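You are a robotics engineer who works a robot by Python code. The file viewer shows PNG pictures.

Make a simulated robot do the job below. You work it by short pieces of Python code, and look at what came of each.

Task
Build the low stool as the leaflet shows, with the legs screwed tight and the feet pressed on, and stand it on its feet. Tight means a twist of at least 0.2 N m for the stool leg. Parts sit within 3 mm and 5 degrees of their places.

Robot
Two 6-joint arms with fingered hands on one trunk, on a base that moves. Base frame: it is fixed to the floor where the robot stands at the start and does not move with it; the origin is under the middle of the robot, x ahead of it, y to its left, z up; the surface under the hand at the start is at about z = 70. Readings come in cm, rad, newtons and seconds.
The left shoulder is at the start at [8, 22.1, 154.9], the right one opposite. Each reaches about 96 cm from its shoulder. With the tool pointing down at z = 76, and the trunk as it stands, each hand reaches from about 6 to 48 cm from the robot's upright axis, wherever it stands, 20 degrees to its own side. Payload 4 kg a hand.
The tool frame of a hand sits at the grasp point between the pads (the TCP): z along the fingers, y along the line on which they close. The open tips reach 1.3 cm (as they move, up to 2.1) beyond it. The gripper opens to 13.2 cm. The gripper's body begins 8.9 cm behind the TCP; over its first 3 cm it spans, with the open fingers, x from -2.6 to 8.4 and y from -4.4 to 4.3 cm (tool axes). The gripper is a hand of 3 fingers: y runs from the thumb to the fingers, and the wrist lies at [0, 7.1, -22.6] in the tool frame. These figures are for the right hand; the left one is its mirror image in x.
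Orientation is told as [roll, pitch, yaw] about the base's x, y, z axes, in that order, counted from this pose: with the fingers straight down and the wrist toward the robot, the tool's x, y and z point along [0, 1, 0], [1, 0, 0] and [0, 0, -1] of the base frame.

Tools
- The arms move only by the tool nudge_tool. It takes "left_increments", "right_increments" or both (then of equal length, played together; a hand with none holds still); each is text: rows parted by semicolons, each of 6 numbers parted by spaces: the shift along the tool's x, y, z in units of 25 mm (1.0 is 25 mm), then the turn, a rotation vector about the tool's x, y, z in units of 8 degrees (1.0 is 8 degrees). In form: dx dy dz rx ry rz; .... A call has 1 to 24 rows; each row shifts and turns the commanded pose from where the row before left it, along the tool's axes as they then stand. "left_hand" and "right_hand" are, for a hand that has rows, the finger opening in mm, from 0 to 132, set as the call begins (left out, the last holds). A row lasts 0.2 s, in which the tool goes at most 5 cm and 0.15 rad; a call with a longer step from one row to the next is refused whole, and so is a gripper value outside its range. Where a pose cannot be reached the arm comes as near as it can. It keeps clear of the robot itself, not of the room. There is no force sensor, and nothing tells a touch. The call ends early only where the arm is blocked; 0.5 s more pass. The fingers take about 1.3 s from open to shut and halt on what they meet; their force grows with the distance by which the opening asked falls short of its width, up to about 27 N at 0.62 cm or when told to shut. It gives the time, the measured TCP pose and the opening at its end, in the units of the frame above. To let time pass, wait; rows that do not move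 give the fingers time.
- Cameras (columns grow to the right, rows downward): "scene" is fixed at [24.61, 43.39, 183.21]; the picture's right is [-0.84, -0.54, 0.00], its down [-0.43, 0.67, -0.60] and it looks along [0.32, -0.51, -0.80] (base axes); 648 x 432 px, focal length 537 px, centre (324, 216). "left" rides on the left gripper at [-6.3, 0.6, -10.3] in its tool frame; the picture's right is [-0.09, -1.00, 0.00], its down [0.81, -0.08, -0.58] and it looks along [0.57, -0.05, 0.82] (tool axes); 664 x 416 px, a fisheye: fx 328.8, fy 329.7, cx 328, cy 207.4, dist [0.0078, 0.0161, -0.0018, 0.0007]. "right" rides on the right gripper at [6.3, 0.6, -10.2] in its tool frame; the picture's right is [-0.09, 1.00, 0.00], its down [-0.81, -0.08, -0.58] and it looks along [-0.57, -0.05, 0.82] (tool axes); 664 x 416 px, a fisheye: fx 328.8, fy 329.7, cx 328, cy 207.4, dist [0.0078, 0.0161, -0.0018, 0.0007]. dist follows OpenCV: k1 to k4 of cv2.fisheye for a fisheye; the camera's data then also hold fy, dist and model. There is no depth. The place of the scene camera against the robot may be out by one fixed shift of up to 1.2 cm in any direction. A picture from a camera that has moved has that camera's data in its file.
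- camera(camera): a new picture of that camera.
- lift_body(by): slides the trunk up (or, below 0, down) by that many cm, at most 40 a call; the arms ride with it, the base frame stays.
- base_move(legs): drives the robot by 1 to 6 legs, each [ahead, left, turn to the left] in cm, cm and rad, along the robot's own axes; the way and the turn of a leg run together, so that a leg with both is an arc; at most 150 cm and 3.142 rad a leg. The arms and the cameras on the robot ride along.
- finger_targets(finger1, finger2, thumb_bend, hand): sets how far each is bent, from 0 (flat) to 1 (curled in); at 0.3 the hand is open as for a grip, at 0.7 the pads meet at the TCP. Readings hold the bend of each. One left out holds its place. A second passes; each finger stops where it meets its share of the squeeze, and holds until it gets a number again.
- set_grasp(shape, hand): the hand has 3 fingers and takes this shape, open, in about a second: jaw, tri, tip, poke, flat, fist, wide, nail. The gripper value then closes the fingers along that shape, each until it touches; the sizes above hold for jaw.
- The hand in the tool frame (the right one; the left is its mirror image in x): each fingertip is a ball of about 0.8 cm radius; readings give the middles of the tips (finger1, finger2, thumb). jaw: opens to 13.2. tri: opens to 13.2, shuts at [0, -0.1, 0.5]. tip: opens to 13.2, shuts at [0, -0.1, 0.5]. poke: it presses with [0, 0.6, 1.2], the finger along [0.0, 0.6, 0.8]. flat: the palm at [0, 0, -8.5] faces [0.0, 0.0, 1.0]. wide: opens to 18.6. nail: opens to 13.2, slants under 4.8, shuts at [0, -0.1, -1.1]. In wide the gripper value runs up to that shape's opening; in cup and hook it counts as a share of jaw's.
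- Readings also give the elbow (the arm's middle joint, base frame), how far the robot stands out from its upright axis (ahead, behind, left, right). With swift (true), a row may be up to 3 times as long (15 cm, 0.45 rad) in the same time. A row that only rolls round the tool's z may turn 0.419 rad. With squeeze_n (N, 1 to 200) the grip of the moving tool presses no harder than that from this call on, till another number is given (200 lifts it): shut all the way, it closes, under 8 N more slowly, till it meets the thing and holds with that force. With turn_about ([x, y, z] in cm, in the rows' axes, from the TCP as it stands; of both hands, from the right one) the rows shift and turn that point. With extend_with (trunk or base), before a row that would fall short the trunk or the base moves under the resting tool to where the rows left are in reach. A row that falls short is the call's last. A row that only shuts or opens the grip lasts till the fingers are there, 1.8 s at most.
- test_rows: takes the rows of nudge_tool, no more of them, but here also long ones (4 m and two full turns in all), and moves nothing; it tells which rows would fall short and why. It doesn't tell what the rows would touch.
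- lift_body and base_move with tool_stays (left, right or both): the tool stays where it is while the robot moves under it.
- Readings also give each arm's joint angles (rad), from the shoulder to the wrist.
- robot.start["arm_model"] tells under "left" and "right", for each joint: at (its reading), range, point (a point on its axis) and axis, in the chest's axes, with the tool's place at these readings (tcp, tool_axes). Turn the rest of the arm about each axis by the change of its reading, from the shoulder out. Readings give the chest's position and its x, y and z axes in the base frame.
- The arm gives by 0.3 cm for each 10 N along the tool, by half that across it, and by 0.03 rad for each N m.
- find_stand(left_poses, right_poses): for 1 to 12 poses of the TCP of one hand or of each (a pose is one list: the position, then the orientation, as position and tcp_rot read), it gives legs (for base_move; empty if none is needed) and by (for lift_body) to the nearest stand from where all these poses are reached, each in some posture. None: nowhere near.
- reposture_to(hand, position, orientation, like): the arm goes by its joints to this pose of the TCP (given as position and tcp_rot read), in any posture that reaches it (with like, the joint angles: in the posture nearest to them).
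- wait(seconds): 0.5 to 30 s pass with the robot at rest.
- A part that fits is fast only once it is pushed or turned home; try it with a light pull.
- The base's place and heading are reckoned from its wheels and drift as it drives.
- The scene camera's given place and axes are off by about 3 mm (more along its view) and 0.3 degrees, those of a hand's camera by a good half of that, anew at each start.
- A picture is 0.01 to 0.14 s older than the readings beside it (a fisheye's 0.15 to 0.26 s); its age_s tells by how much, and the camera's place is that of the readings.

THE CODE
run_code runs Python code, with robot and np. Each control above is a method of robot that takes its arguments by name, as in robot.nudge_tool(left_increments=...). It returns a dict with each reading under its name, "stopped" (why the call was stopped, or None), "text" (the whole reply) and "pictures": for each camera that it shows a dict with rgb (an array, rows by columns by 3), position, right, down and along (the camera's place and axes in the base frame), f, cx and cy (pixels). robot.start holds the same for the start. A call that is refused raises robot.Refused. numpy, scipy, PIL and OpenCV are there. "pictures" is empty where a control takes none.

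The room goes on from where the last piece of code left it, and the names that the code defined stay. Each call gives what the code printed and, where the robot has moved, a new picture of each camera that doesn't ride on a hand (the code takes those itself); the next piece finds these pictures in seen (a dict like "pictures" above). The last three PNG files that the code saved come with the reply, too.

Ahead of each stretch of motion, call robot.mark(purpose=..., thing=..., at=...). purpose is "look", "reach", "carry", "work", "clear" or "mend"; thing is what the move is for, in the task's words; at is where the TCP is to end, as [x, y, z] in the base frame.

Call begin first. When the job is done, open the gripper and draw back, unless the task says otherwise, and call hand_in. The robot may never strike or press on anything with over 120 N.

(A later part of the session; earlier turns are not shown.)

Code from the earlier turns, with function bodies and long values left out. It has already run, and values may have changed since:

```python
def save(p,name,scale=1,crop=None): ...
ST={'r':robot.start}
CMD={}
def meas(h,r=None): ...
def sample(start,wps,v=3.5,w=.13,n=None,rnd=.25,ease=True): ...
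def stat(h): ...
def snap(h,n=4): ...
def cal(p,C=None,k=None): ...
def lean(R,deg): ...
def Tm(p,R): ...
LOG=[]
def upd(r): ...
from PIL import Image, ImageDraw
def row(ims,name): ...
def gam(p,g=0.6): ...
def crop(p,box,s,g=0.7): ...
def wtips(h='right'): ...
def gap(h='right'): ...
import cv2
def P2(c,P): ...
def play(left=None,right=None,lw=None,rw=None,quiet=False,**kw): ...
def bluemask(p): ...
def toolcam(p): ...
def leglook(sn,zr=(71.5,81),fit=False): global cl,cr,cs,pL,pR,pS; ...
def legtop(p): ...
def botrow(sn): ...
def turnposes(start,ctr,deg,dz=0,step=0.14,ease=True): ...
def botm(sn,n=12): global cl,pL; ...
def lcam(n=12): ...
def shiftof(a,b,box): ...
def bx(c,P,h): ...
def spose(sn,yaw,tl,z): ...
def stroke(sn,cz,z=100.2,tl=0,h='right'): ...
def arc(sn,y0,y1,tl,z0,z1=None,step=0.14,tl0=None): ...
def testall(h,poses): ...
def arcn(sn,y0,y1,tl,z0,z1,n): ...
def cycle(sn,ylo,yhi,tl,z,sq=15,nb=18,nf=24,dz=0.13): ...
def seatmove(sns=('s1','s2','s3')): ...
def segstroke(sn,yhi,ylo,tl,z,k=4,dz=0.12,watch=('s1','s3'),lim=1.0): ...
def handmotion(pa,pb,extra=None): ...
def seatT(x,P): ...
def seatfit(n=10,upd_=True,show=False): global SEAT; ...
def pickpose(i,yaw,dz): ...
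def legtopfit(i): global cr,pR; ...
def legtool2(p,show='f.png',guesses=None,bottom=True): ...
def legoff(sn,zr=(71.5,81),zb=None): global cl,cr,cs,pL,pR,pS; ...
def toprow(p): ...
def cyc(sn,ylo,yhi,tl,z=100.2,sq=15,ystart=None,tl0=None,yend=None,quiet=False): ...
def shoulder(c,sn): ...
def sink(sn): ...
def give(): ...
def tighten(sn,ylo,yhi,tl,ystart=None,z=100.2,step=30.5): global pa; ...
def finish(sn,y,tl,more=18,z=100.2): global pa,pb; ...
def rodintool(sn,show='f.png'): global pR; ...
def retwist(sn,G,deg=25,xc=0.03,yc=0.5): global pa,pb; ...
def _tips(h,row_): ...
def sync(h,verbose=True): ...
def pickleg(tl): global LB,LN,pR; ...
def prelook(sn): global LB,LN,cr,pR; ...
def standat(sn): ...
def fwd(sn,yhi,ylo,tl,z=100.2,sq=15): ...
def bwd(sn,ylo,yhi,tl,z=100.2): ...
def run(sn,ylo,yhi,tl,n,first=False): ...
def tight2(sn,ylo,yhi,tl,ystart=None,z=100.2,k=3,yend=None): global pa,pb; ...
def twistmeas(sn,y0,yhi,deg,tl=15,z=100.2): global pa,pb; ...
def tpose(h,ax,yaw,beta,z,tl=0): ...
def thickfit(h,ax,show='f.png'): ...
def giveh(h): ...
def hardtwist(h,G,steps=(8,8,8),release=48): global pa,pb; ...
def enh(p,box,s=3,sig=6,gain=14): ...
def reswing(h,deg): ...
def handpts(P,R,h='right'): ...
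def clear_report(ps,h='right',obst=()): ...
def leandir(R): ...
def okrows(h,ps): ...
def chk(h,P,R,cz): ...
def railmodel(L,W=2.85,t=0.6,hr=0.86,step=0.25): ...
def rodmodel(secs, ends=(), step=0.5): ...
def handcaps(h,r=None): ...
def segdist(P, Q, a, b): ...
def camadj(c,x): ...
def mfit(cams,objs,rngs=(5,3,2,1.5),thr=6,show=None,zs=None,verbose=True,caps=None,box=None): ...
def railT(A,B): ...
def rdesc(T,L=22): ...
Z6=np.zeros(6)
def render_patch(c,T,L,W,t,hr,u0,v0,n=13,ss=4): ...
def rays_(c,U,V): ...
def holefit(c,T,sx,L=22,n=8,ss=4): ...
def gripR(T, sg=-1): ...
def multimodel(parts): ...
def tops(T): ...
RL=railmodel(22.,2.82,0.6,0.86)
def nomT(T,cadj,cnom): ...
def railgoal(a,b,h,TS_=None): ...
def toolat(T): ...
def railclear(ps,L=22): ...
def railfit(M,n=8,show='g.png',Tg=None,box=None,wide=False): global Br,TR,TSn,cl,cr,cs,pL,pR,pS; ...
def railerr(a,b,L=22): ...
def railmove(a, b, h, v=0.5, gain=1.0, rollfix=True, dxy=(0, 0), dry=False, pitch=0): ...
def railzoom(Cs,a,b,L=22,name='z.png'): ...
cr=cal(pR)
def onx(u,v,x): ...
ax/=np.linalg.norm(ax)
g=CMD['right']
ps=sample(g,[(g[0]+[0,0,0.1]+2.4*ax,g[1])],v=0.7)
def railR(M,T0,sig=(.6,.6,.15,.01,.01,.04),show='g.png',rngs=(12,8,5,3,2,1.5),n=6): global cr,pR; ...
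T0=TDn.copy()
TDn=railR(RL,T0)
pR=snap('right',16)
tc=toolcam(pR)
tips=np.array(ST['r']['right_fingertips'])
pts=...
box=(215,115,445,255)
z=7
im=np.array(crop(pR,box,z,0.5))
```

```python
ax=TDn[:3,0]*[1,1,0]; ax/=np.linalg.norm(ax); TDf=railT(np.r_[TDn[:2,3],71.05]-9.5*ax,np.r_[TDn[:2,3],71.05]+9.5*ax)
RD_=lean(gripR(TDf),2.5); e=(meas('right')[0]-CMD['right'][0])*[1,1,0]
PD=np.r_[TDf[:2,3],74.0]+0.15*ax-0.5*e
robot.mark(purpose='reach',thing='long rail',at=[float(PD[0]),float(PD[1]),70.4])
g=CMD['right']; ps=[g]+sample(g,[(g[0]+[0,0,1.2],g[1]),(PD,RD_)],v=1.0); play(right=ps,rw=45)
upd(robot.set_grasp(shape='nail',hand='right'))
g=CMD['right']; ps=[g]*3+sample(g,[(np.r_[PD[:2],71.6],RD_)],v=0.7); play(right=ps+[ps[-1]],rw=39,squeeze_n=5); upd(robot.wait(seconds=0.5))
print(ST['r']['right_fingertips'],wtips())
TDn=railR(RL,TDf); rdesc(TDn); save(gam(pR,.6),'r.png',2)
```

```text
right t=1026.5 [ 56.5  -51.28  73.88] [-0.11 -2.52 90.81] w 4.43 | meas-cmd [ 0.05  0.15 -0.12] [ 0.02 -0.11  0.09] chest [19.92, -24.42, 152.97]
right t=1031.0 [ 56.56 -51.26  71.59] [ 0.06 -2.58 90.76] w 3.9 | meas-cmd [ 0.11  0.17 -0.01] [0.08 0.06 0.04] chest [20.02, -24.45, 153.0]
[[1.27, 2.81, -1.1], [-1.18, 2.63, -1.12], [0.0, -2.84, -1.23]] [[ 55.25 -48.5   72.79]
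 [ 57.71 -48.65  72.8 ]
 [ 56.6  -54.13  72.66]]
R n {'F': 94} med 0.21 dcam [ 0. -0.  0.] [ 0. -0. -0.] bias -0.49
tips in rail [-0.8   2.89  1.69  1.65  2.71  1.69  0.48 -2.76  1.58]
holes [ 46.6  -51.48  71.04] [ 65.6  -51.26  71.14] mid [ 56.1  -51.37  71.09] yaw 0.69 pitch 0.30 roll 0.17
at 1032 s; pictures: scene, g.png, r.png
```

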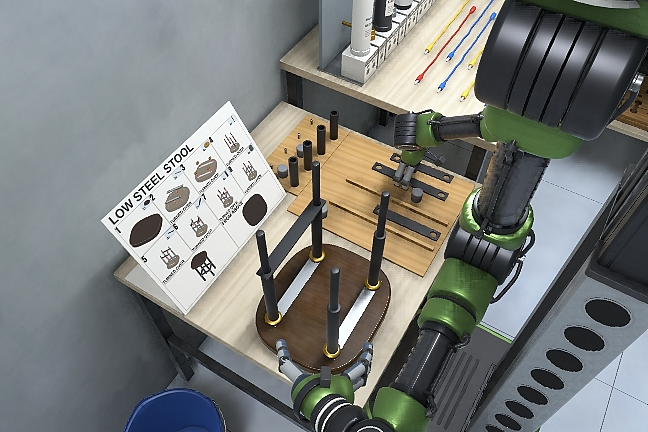

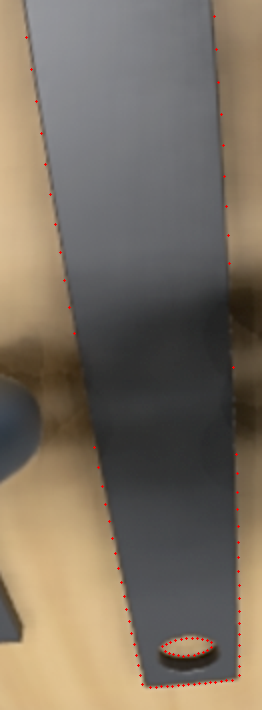

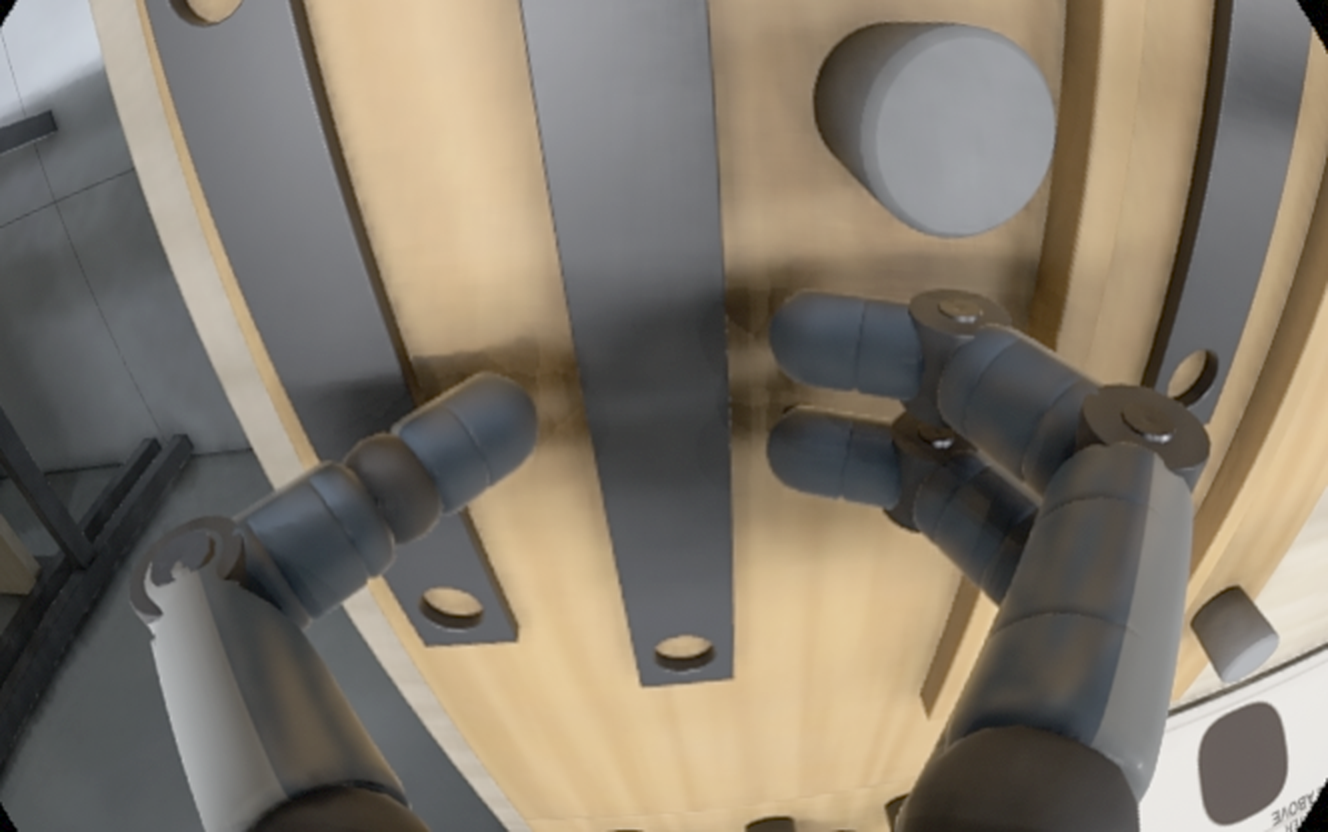

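```python
g=CMD['right']; R1=lean(g[1],-1.3); ps=sample(g,[(np.r_[g[0][:2]+[-0.35,-0.1],70.38],R1)],v=0.45); play(right=ps+[ps[-1]]*2); print(ST['r']['right_fingertips'],wtips())
TDn=railR(RL,TDf); rdesc(TDn); crop(pR,(170,110,500,300),5,0.55).save('z.png')
```

```text
right t=1033.1 [ 56.13 -51.59  70.62] [-0.34 -0.52 90.93] w 3.96 | meas-cmd [ 0.03 -0.06  0.24] [-0.68 -0.35  0.21] chest [20.0, -24.42, 153.01]
[[1.27, 2.81, -1.1], [-1.18, 2.63, -1.12], [0.01, -2.77, -1.29]] [[ 54.81 -48.81  71.74]
 [ 57.26 -48.95  71.77]
 [ 56.16 -54.37  71.88]]
R n {'F': 91} med 0.21 dcam [ 0. -0.  0.] [ 0. -0.  0.] bias -0.51
tips in rail [-1.32  2.53  0.59  1.13  2.36  0.6  -0.04 -3.05  0.72]
holes [ 46.67 -51.45  71.1 ] [ 65.66 -51.2   71.22] mid [ 56.17 -51.33  71.16] yaw 0.75 pitch 0.38 roll -0.05
at 1033 s; pictures: scene, g.png, z.png
```

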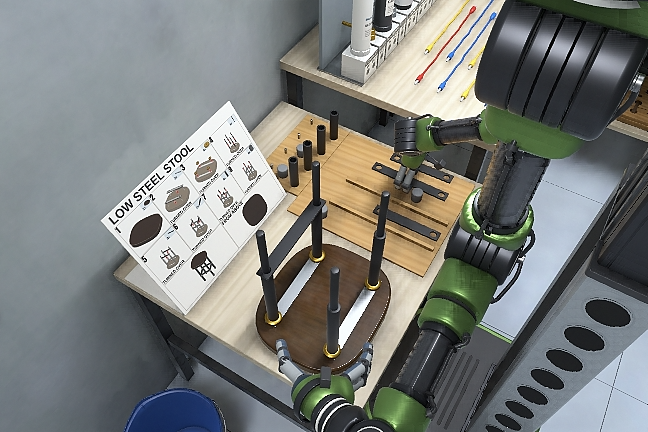

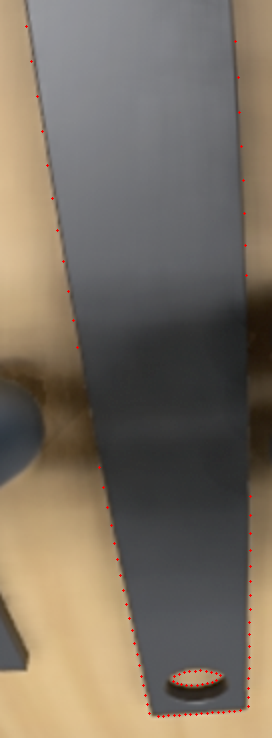

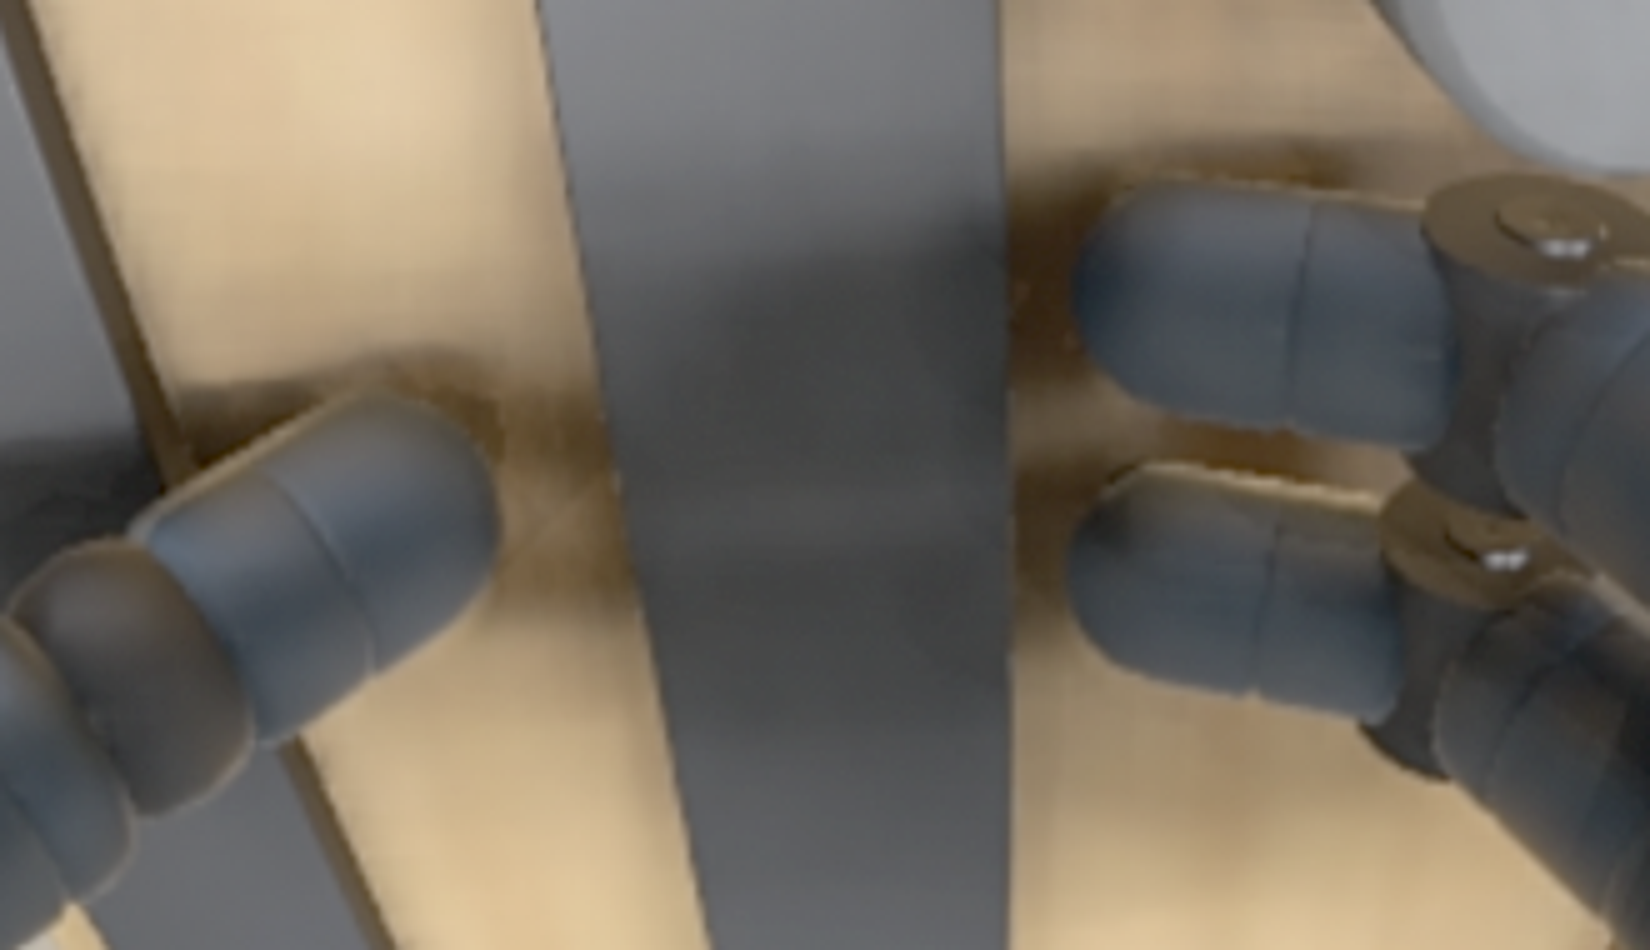

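```python
g=CMD['right']; play(right=[(g[0]+[0,0.12,0.05],g[1])],rw=0,squeeze_n=10); upd(robot.wait(seconds=1.0)); stat('right'); print(ST['r']['right_fingertips'],gap(),wtips())
TDn=railR(RL,TDf); rdesc(TDn); crop(pR,(170,110,500,300),5,0.55).save('z.png')
```

```text
right t=1034.0 [ 56.14 -51.46  70.68] [-0.23 -0.63 90.7 ] w 2.63 | meas-cmd [ 0.04 -0.05  0.25] [-0.57 -0.24 -0.02] chest [19.97, -24.4, 153.0]
right t=1035.0 [ 56.11 -51.36  70.53] [-0.   -1.03 90.93] w 2.53 | meas-cmd [0.01 0.05 0.1 ] [-0.17 -0.    0.21] chest [20.01, -24.44, 153.0]
[[1.15, 2.0, -1.1], [-1.2, 1.87, -1.15], [-0.05, -2.02, -1.43]] 3.96674299646448 [[ 54.93 -49.4   71.67]
 [ 57.28 -49.49  71.71]
 [ 56.19 -53.4   71.92]]
R n {'F': 91} med 0.22 dcam [-0. -0.  0.] [ 0. -0. -0.] bias -0.50
tips in rail [-1.15  2.14  0.51  1.2   2.02  0.55  0.06 -1.88  0.77]
holes [ 46.61 -51.66  71.1 ] [ 65.61 -51.39  71.21] mid [ 56.11 -51.52  71.16] yaw 0.82 pitch 0.34 roll 0.05
at 1035 s; pictures: scene, g.png, z.png
```

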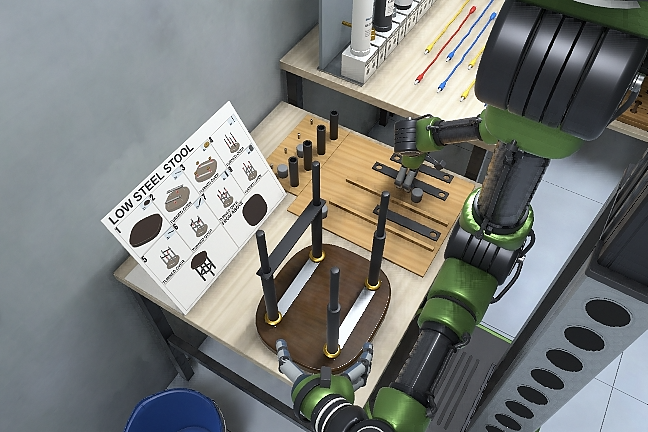

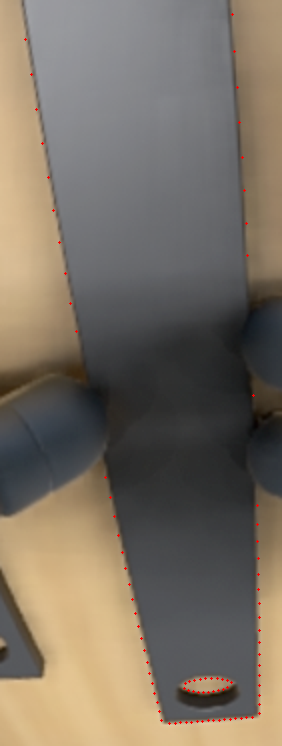

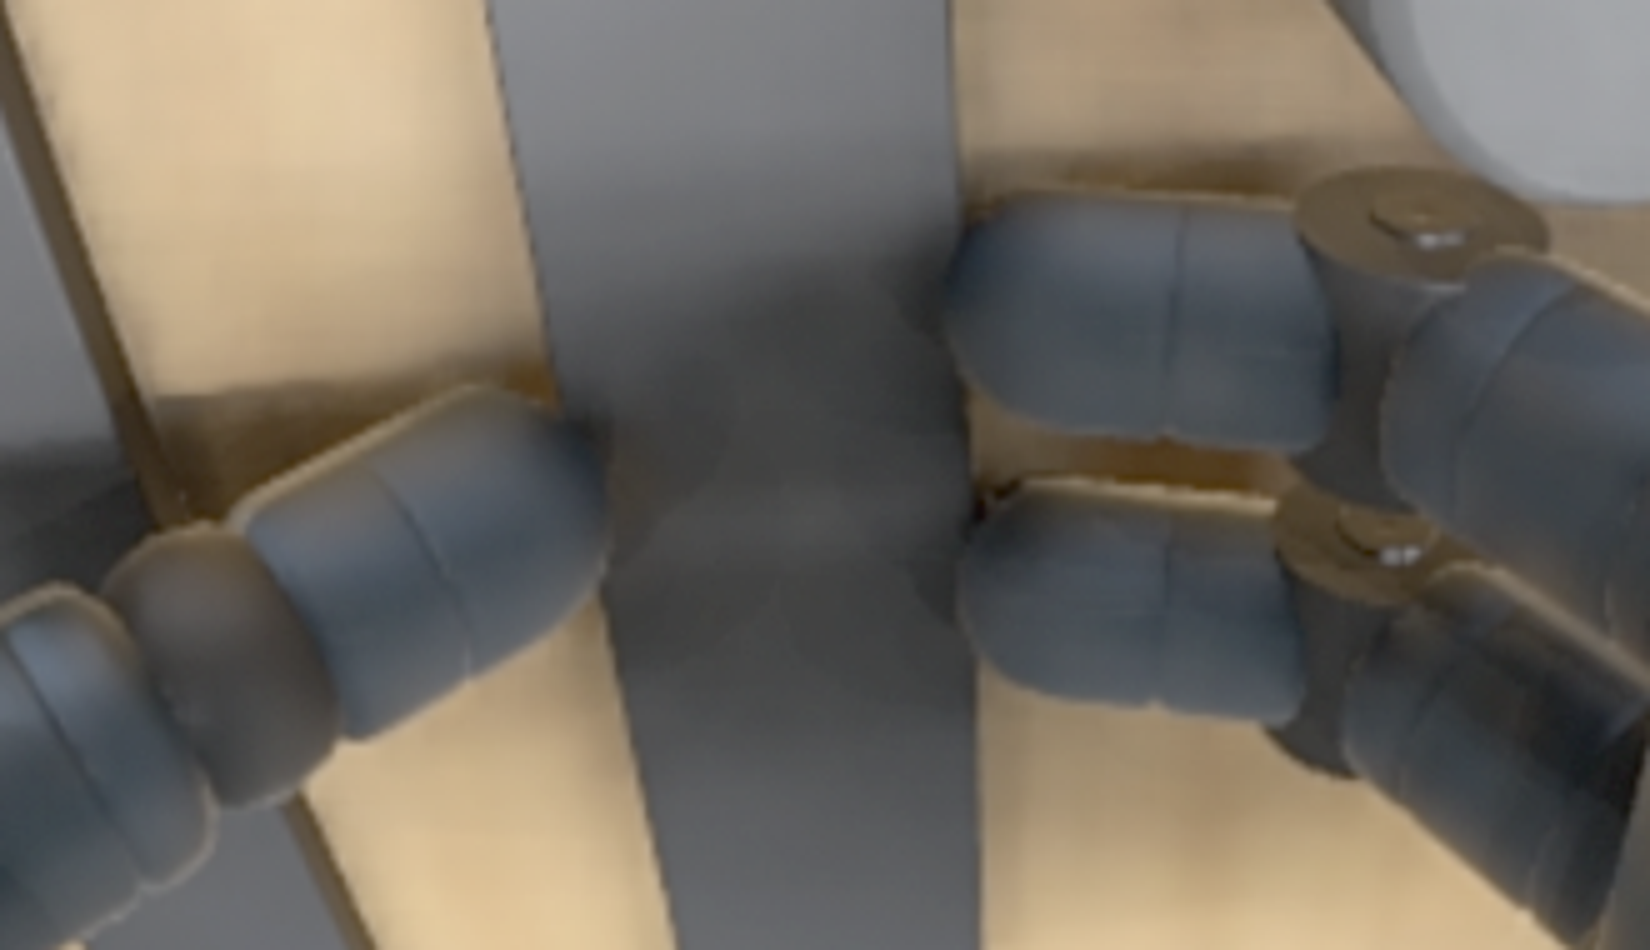

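```python
g=CMD['right']; fpt=np.array([0,2.0,-1.1]); R1=lean(g[1],3.2); P1=g[0]+g[1]@fpt-R1@fpt
play(right=[g,(P1,R1),(P1,R1)],rw=33); print(ST['r']['right_fingertips'],gap(),wtips())
play(right=[(P1,R1)],rw=0,squeeze_n=10); upd(robot.wait(seconds=0.8)); stat('right'); print(ST['r']['right_fingertips'],gap(),wtips())
TDn=railR(RL,TDf,show=None); rdesc(TDn); crop(pR,(170,110,500,300),5,0.55).save('z.png')
```

```text
right t=1036.7 [ 56.06 -51.33  70.53] [-0.11 -3.72 90.81] w 3.29 | meas-cmd [-0.04  0.02  0.21] [-0.67 -0.12  0.09] chest [19.9, -24.37, 153.11]
[[1.29, 2.31, -1.19], [-1.25, 2.27, -1.08], [0.04, -2.25, -1.5]] 4.554648724105955 [[ 54.74 -49.12  71.86]
 [ 57.28 -49.12  71.76]
 [ 56.05 -53.67  71.88]]
right t=1037.9 [ 56.15 -51.36  70.56] [-0.23 -4.01 90.81] w 2.55 | meas-cmd [ 0.05 -0.01  0.24] [-0.39 -0.23  0.08] chest [19.91, -24.38, 153.1]
right t=1038.7 [ 56.15 -51.35  70.56] [-0.17 -4.01 90.76] w 2.51 | meas-cmd [ 0.05 -0.    0.24] [-0.39 -0.18  0.03] chest [19.9, -24.38, 153.1]
[[1.19, 1.92, -1.12], [-1.21, 1.77, -1.06], [0.06, -2.1, -1.36]] 3.9542287490735792 [[ 54.93 -49.53  71.81]
 [ 57.33 -49.64  71.74]
 [ 56.11 -53.54  71.77]]
R n {'F': 88} med 0.29 dcam [-0. -0.  0.] [0. 0. 0.] bias -0.50
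tips in rail [-1.21  1.95  0.7   1.19  1.81  0.63 -0.09 -2.07  0.66]
holes [ 46.68 -51.6   71.08] [ 65.67 -51.33  71.14] mid [ 56.18 -51.47  71.11] yaw 0.83 pitch 0.20 roll -0.02
at 1039 s; pictures: scene, z.png
```

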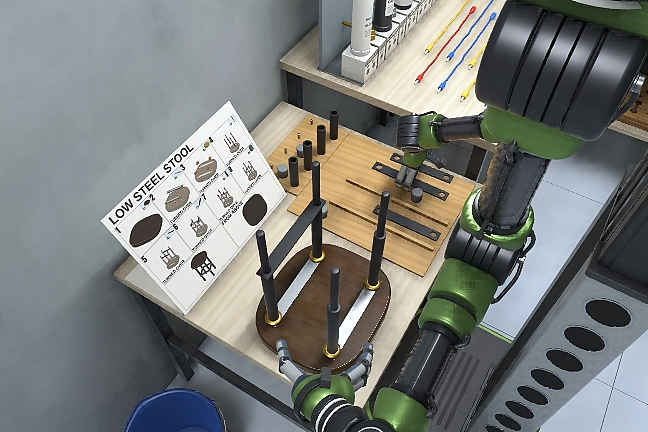

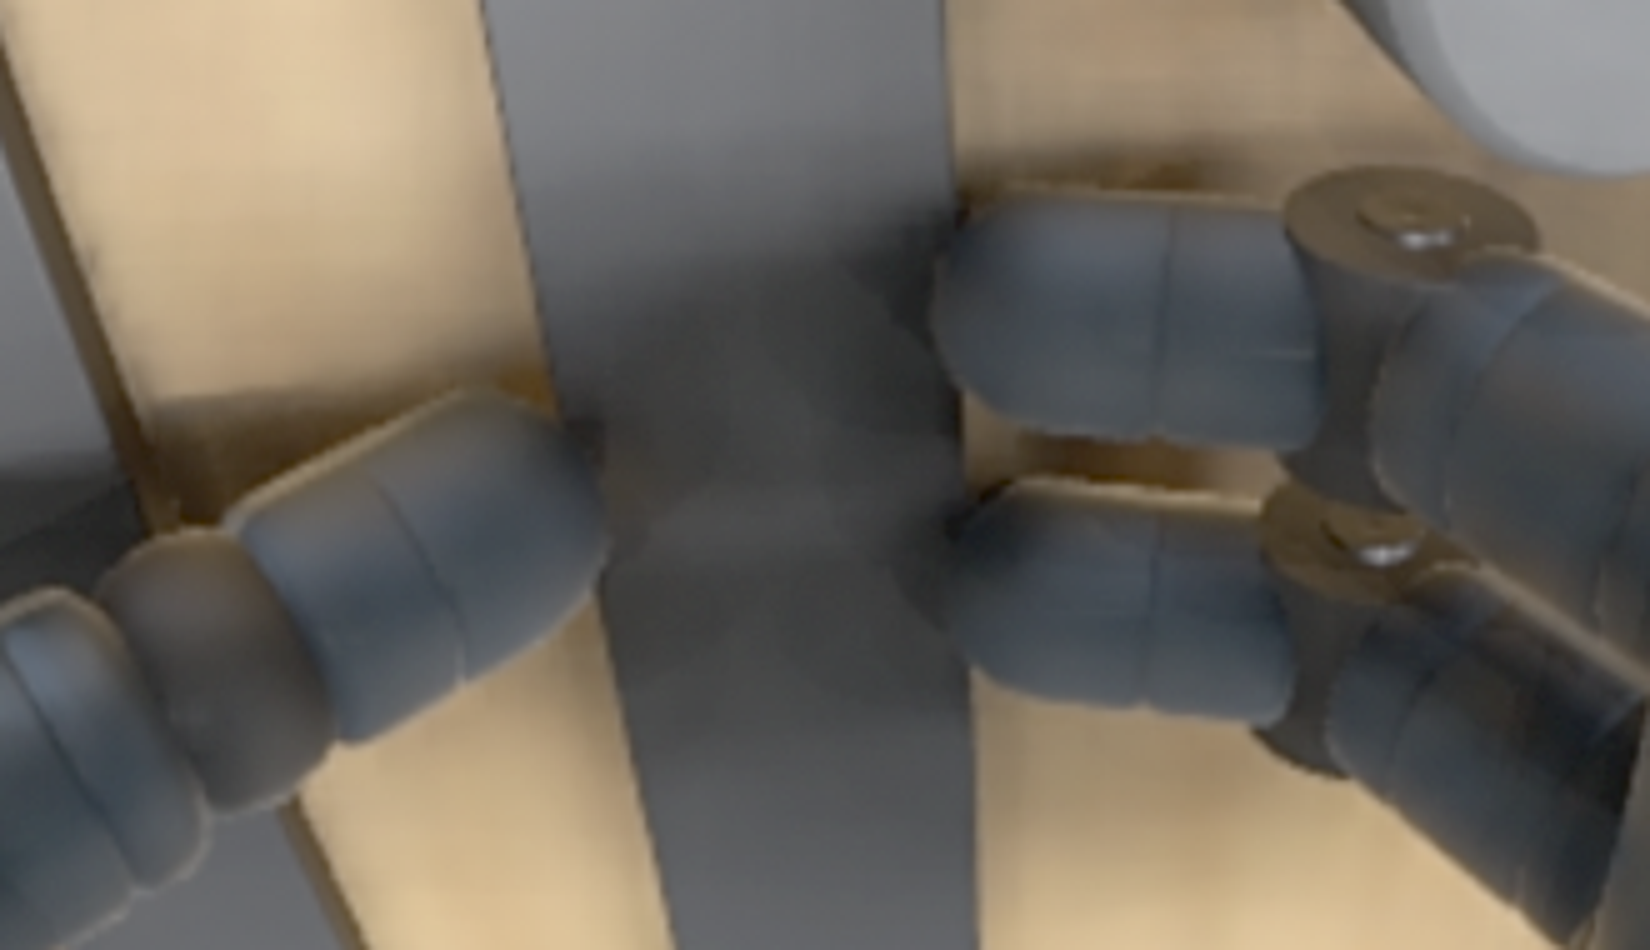

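```python
robot.mark(purpose='carry',thing='long rail',at=[48.0,-6.3,94.3])
g=CMD['right']; ps=[(g[0]+[0,0,z],g[1]) for z in (0.5,1.2,1.8,1.8)]; play(right=ps); upd(robot.wait(seconds=0.5)); print(ST['r']['right_fingertips'],gap(),wtips())
pR=snap('right',4); save(gam(pR,.6),'r.png',2)
```

```text
right t=1040.2 [ 56.03 -51.29  72.11] [-0.11 -4.3  90.81] w 0.5 | meas-cmd [-0.07  0.06 -0.01] [-0.1  -0.12  0.09] chest [20.09, -24.47, 153.11]
[[1.21, 0.43, -1.07], [-1.22, 0.55, -1.04], [-0.05, -0.75, -1.14]] 1.2429098921482602 [[ 54.8  -50.95  73.2 ]
 [ 57.23 -50.79  73.18]
 [ 56.08 -52.11  73.18]]
at 1041 s; pictures: scene, r.png
```

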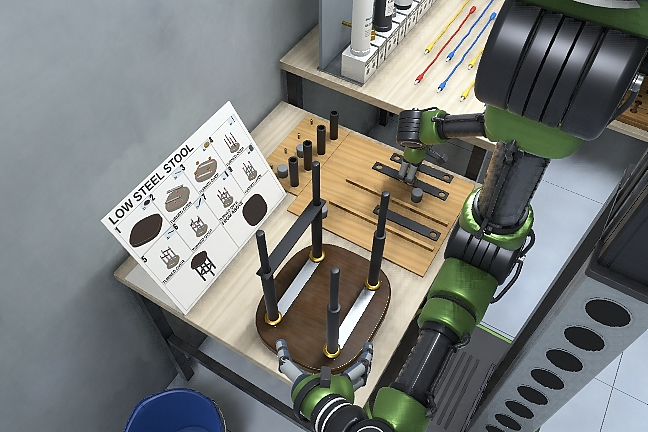

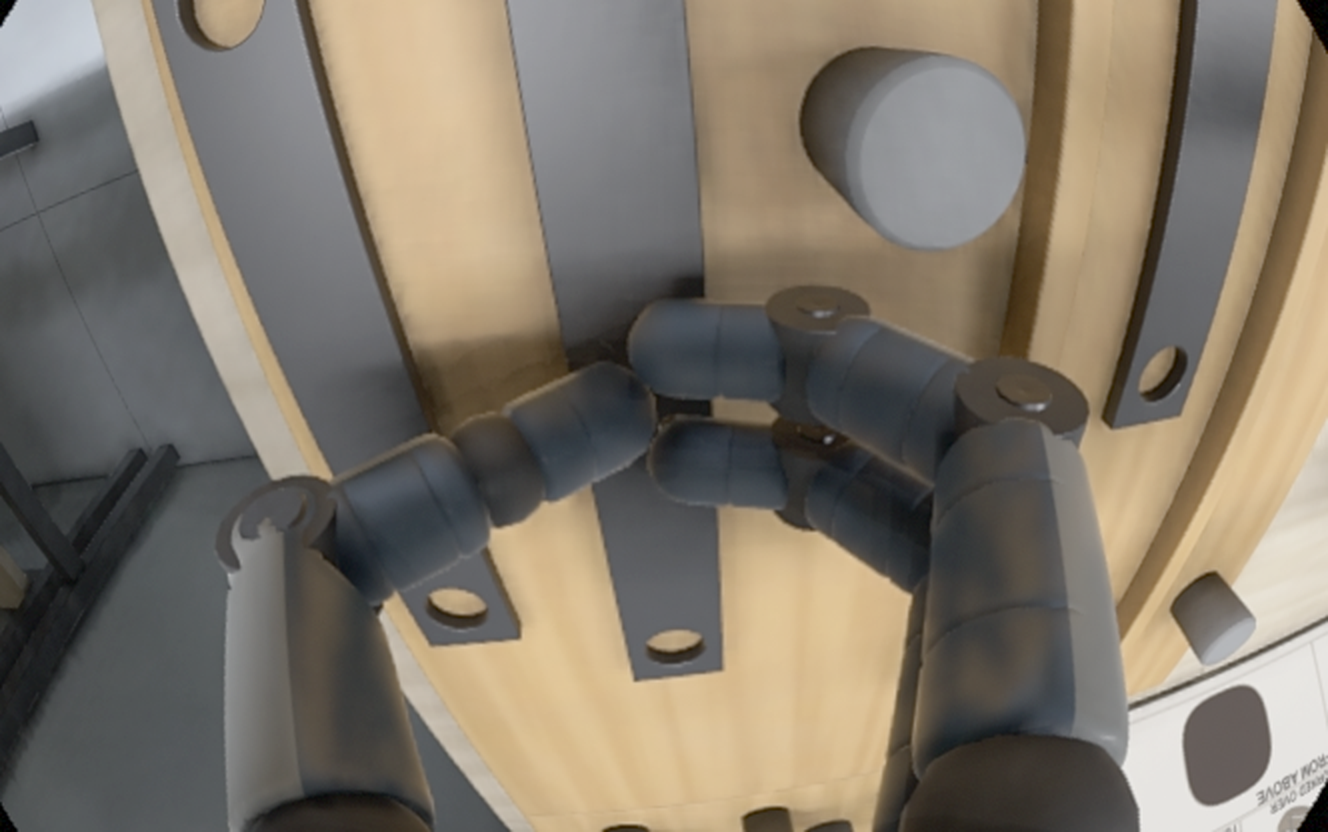

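```python
import linecache
ks=[k for k in linecache.cache if k.startswith('code')]
idx=[i for i,k in enumerate(ks) if "shape='flat'" in ''.join(linecache.cache[k][2])]
print(len(ks),idx)
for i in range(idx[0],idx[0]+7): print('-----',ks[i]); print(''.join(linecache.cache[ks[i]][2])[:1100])
for i in range(80,100):
    r=LOG[i]; T=Tm(*meas('right',r)); print(i,round(r['clock'],1),r['right_position'],r['right_bend'],np.round([(T@np.r_[t,1])[:3] for t in r['right_fingertips']],2).ravel())
```

```text
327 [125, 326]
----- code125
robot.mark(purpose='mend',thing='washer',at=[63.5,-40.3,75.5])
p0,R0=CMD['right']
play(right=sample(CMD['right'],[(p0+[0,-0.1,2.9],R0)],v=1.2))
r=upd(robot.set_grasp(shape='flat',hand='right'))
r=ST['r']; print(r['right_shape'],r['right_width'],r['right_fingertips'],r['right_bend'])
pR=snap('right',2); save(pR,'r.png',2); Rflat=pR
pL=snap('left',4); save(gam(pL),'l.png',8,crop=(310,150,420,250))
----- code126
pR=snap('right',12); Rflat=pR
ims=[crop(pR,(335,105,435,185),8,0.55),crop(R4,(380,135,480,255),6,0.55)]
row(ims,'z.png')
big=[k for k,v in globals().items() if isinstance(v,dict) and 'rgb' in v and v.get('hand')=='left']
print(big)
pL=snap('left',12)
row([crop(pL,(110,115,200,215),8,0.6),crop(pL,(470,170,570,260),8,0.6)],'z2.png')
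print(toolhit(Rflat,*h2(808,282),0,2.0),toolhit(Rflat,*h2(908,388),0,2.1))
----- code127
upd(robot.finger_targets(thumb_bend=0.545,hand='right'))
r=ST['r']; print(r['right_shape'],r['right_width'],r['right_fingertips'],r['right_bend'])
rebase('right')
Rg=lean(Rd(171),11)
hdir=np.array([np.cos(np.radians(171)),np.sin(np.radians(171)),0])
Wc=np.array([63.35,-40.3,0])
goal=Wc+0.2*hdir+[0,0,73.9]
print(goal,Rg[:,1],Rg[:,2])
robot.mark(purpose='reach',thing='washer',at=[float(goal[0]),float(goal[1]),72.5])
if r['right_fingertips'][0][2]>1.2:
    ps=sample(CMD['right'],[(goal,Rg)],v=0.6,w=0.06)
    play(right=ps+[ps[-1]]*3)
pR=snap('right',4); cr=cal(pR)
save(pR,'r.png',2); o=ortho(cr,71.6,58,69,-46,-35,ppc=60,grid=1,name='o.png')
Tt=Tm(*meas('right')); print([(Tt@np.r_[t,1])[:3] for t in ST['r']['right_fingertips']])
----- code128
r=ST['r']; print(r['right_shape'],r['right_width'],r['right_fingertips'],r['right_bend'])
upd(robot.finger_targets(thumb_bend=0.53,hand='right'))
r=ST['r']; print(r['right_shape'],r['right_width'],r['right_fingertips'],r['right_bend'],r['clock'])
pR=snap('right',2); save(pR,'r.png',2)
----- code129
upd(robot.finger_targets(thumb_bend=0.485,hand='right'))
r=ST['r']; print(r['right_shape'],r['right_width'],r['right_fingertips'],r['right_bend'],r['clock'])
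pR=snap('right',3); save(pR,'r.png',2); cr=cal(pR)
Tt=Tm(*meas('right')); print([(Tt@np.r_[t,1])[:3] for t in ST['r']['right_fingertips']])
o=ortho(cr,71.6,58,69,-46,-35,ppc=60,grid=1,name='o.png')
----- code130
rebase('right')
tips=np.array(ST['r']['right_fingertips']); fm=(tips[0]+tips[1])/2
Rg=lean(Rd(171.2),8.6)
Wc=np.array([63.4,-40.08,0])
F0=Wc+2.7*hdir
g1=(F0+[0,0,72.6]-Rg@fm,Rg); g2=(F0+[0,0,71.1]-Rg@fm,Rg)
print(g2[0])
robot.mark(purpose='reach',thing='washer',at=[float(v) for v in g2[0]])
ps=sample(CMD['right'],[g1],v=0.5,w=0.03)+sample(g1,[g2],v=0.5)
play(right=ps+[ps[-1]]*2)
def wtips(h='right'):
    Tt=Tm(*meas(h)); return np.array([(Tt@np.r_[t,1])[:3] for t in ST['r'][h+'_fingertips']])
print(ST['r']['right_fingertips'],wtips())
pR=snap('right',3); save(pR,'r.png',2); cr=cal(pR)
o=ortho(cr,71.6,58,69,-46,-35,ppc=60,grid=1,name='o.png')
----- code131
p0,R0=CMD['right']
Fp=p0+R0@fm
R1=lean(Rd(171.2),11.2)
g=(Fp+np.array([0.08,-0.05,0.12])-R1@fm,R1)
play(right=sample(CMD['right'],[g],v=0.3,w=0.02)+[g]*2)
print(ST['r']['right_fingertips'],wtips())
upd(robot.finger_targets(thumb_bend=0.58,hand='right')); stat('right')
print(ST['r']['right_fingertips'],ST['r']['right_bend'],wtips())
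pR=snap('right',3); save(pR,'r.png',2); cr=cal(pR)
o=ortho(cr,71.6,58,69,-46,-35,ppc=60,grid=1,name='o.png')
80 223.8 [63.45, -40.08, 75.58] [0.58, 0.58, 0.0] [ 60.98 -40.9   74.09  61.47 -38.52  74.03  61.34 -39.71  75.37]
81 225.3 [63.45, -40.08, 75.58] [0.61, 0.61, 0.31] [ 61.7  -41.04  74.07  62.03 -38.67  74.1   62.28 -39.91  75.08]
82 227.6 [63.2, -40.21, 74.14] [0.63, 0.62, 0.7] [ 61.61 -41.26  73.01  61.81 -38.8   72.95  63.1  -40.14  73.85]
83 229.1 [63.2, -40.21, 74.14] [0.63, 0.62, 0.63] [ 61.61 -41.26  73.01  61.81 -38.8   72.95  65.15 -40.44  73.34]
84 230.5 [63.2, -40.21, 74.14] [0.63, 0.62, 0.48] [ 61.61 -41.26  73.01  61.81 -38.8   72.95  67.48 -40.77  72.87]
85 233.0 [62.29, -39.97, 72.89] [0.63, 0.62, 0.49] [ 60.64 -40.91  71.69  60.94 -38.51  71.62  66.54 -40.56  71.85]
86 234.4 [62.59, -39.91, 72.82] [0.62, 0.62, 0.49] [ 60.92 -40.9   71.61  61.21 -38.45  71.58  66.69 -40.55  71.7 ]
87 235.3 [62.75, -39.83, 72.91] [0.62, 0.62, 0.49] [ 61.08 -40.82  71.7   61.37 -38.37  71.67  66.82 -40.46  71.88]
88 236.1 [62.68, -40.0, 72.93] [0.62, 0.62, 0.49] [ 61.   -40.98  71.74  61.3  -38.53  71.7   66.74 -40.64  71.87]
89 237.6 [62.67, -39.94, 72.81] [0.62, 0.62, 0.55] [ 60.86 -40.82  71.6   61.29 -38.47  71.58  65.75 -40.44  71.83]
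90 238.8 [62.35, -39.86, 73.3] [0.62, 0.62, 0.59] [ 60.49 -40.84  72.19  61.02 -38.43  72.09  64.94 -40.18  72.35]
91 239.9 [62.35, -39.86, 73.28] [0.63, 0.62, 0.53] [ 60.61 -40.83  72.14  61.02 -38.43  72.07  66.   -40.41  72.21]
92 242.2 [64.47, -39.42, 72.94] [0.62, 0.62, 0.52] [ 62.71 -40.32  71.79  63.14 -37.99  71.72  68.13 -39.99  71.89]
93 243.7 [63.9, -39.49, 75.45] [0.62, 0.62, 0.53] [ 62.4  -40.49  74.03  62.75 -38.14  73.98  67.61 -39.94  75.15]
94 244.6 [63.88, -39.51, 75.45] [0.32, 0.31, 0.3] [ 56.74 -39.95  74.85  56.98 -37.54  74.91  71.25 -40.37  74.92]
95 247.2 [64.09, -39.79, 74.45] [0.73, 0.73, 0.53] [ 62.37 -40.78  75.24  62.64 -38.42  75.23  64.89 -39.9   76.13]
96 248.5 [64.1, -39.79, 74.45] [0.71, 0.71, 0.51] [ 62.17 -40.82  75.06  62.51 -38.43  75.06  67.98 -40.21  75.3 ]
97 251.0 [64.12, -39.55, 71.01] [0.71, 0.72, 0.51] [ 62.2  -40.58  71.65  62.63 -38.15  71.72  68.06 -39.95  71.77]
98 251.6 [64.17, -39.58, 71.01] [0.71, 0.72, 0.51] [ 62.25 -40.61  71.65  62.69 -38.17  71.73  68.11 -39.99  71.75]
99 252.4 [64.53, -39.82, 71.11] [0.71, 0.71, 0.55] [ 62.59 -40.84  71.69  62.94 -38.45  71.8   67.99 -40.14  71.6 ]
at 1041 s; pictures: none, as the robot has not moved
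```

```python
robot.mark(purpose='mend',thing='long rail',at=[56.2,-50.5,72.8])
ax=TDn[:3,0]*[1,1,0]; ax/=np.linalg.norm(ax); TDf=railT(np.r_[TDn[:2,3],71.05]-9.5*ax,np.r_[TDn[:2,3],71.05]+9.5*ax)
g=CMD['right']; R1=lean(gripR(TDf),14.5)
play(right=sample(g,[(np.r_[TDf[:2,3]+[0,0.9],75.4],R1)],v=1.2,w=.06),squeeze_n=18)
upd(robot.set_grasp(shape='flat',hand='right')); print(ST['r']['right_fingertips'],ST['r']['right_bend'])
upd(robot.finger_targets(thumb_bend=0.45,hand='right')); print(ST['r']['right_fingertips'],ST['r']['right_bend'],ST['r']['clock'])
```

```text
right t=1042.2 [ 56.24 -50.47  75.26] [ -0.23 -14.32  90.87] w 0.0 | meas-cmd [ 0.06  0.1  -0.14] [-0.17 -0.22 -0.01] chest [20.08, -24.47, 153.11]
[[1.17, 2.16, 1.56], [-1.19, 2.15, 1.54], [-0.02, 2.13, 0.12]] [0.58, 0.57, 0.0]
[[1.19, 1.0, 1.37], [-1.24, 0.98, 1.51], [-0.01, 0.59, 0.56]] [0.64, 0.63, 0.7] 1044.6
at 1045 s; pictures: scene
```

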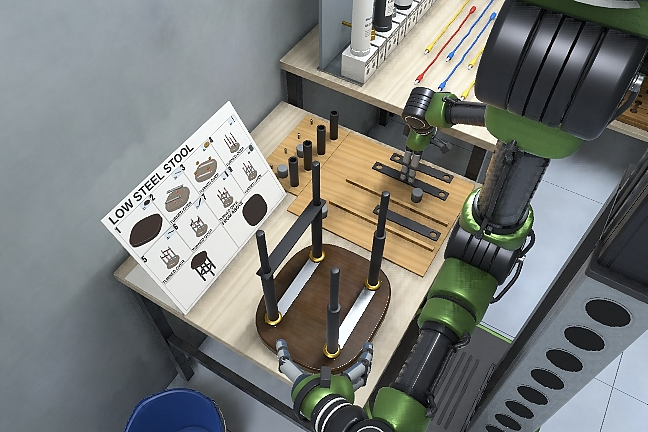

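```python
upd(robot.finger_targets(thumb_bend=0.5,hand='right')); print(ST['r']['right_fingertips'],ST['r']['right_bend'],ST['r']['clock'],wtips())
pR=snap('right',4); save(gam(pR,.6),'r.png',2)
```

```text
[[1.19, 1.0, 1.37], [-1.24, 0.98, 1.51], [-0.02, -3.84, 0.49]] [0.64, 0.64, 0.53] 1046.1 [[ 55.05 -49.18  74.16]
 [ 57.48 -49.13  74.02]
 [ 56.33 -54.07  73.82]]
at 1046 s; pictures: scene, r.png
```

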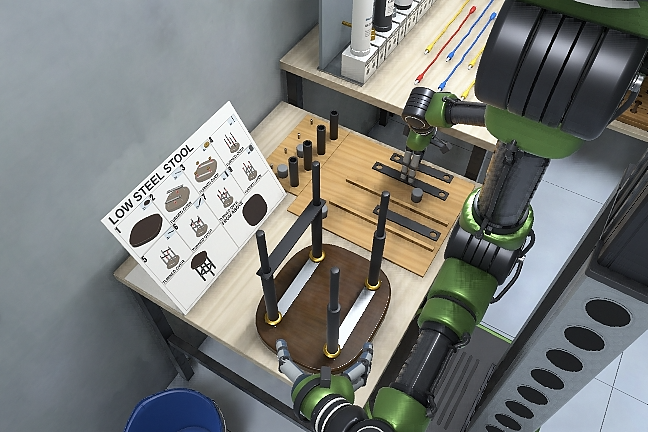

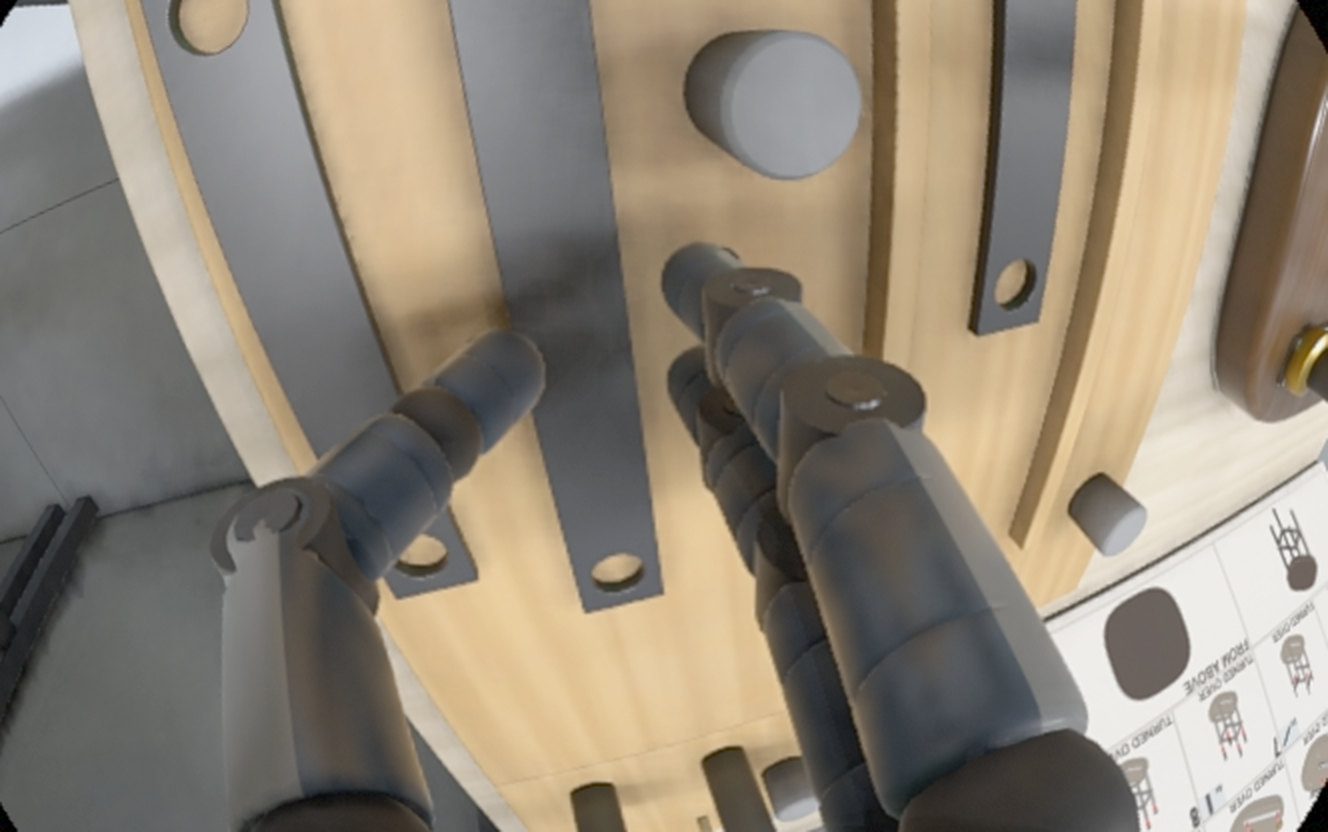

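```python
TDn=railR(RL,TDf,show=None); rdesc(TDn)
def straightpinch(T,sg=-1,ln=15.0,zt=71.25,offx=0.0,back=2.36,thumb=0.66):
    ax=T[:3,0]*[1,1,0]; ax/=np.linalg.norm(ax); Tf=railT(np.r_[T[:2,3],71.05]-ax,np.r_[T[:2,3],71.05]+ax); R0=gripR(Tf,sg); Rg=lean(R0,ln)
    tips=np.array(ST['r']['right_fingertips']); fm=(tips[0]+tips[1])/2; fm[0]=0; e=(meas('right')[0]-CMD['right'][0])*[1,1,0]
    F0=np.r_[T[:2,3],0]+back*R0[:,1]+offx*ax-0.6*e
    g1=(F0+[0,0,72.5]-Rg@fm,Rg); g2=(F0+[0,0,zt]-Rg@fm,Rg)
    ps=sample(CMD['right'],[g1],v=0.9,w=0.04)+sample(g1,[g2],v=0.5); play(right=ps+[ps[-1]]*2); print(ST['r']['right_fingertips'],wtips())
    return Tf
TDf=straightpinch(TDn)
TDn=railR(RL,TDf,show=None); a=crop(pR,(170,70,430,320),3,0.55)
upd(robot.finger_targets(thumb_bend=0.66,hand='right')); stat('right'); print(ST['r']['right_fingertips'],gap(),wtips())
TDn=railR(RL,TDf,show=None); rdesc(TDn); row([a,crop(pR,(170,70,430,320),3,0.55)],'z.png')
```

```text
R n {'F': 103} med 0.22 dcam [-0. -0.  0.] [ 0. -0.  0.] bias -0.47
tips in rail [-0.89  2.34  2.97  1.54  2.35  2.81  0.31 -2.57  2.61]
holes [ 46.5  -51.65  71.12] [ 65.49 -51.36  71.28] mid [ 55.99 -51.5   71.2 ] yaw 0.88 pitch 0.48 roll -0.03
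right t=1048.8 [ 55.96 -50.48  73.13] [ -0.11 -13.06  90.87] w 3.95 | meas-cmd [0.03 0.05 0.75] [-1.93 -0.14 -0.04] chest [19.88, -24.19, 153.04]
[[1.19, 1.0, 1.37], [-1.24, 0.98, 1.51], [-0.01, -4.18, 0.39]] [[ 54.75 -49.21  72.02]
 [ 57.18 -49.17  71.88]
 [ 56.03 -54.46  71.81]]
R n {'F': 95} med 0.24 dcam [-0. -0.  0.] [ 0. -0.  0.] bias -0.46
tips in rail [-1.25  2.21  0.9   1.18  2.22  0.74 -0.05 -3.06  0.68]
right t=1049.7 [ 55.96 -50.55  72.96] [ -0.11 -13.29  90.7 ] w 3.91 | meas-cmd [ 0.03 -0.02  0.58] [-1.71 -0.13 -0.21] chest [19.81, -24.18, 153.11]
[[1.19, 1.0, 1.37], [-1.24, 0.98, 1.51], [-0.04, -4.11, 0.26]] 5.234730174517117 [[ 54.76 -49.28  71.85]
 [ 57.19 -49.23  71.72]
 [ 56.05 -54.49  71.76]]
R n {'F': 97} med 0.21 dcam [-0. -0.  0.] [ 0. -0.  0.] bias -0.49
tips in rail [-1.34  2.28  0.72  1.09  2.29  0.56 -0.12 -2.95  0.62]
holes [ 46.64 -51.68  71.07] [ 65.63 -51.4   71.23] mid [ 56.13 -51.54  71.15] yaw 0.85 pitch 0.48 roll -0.00
at 1050 s; pictures: scene, z.png
```

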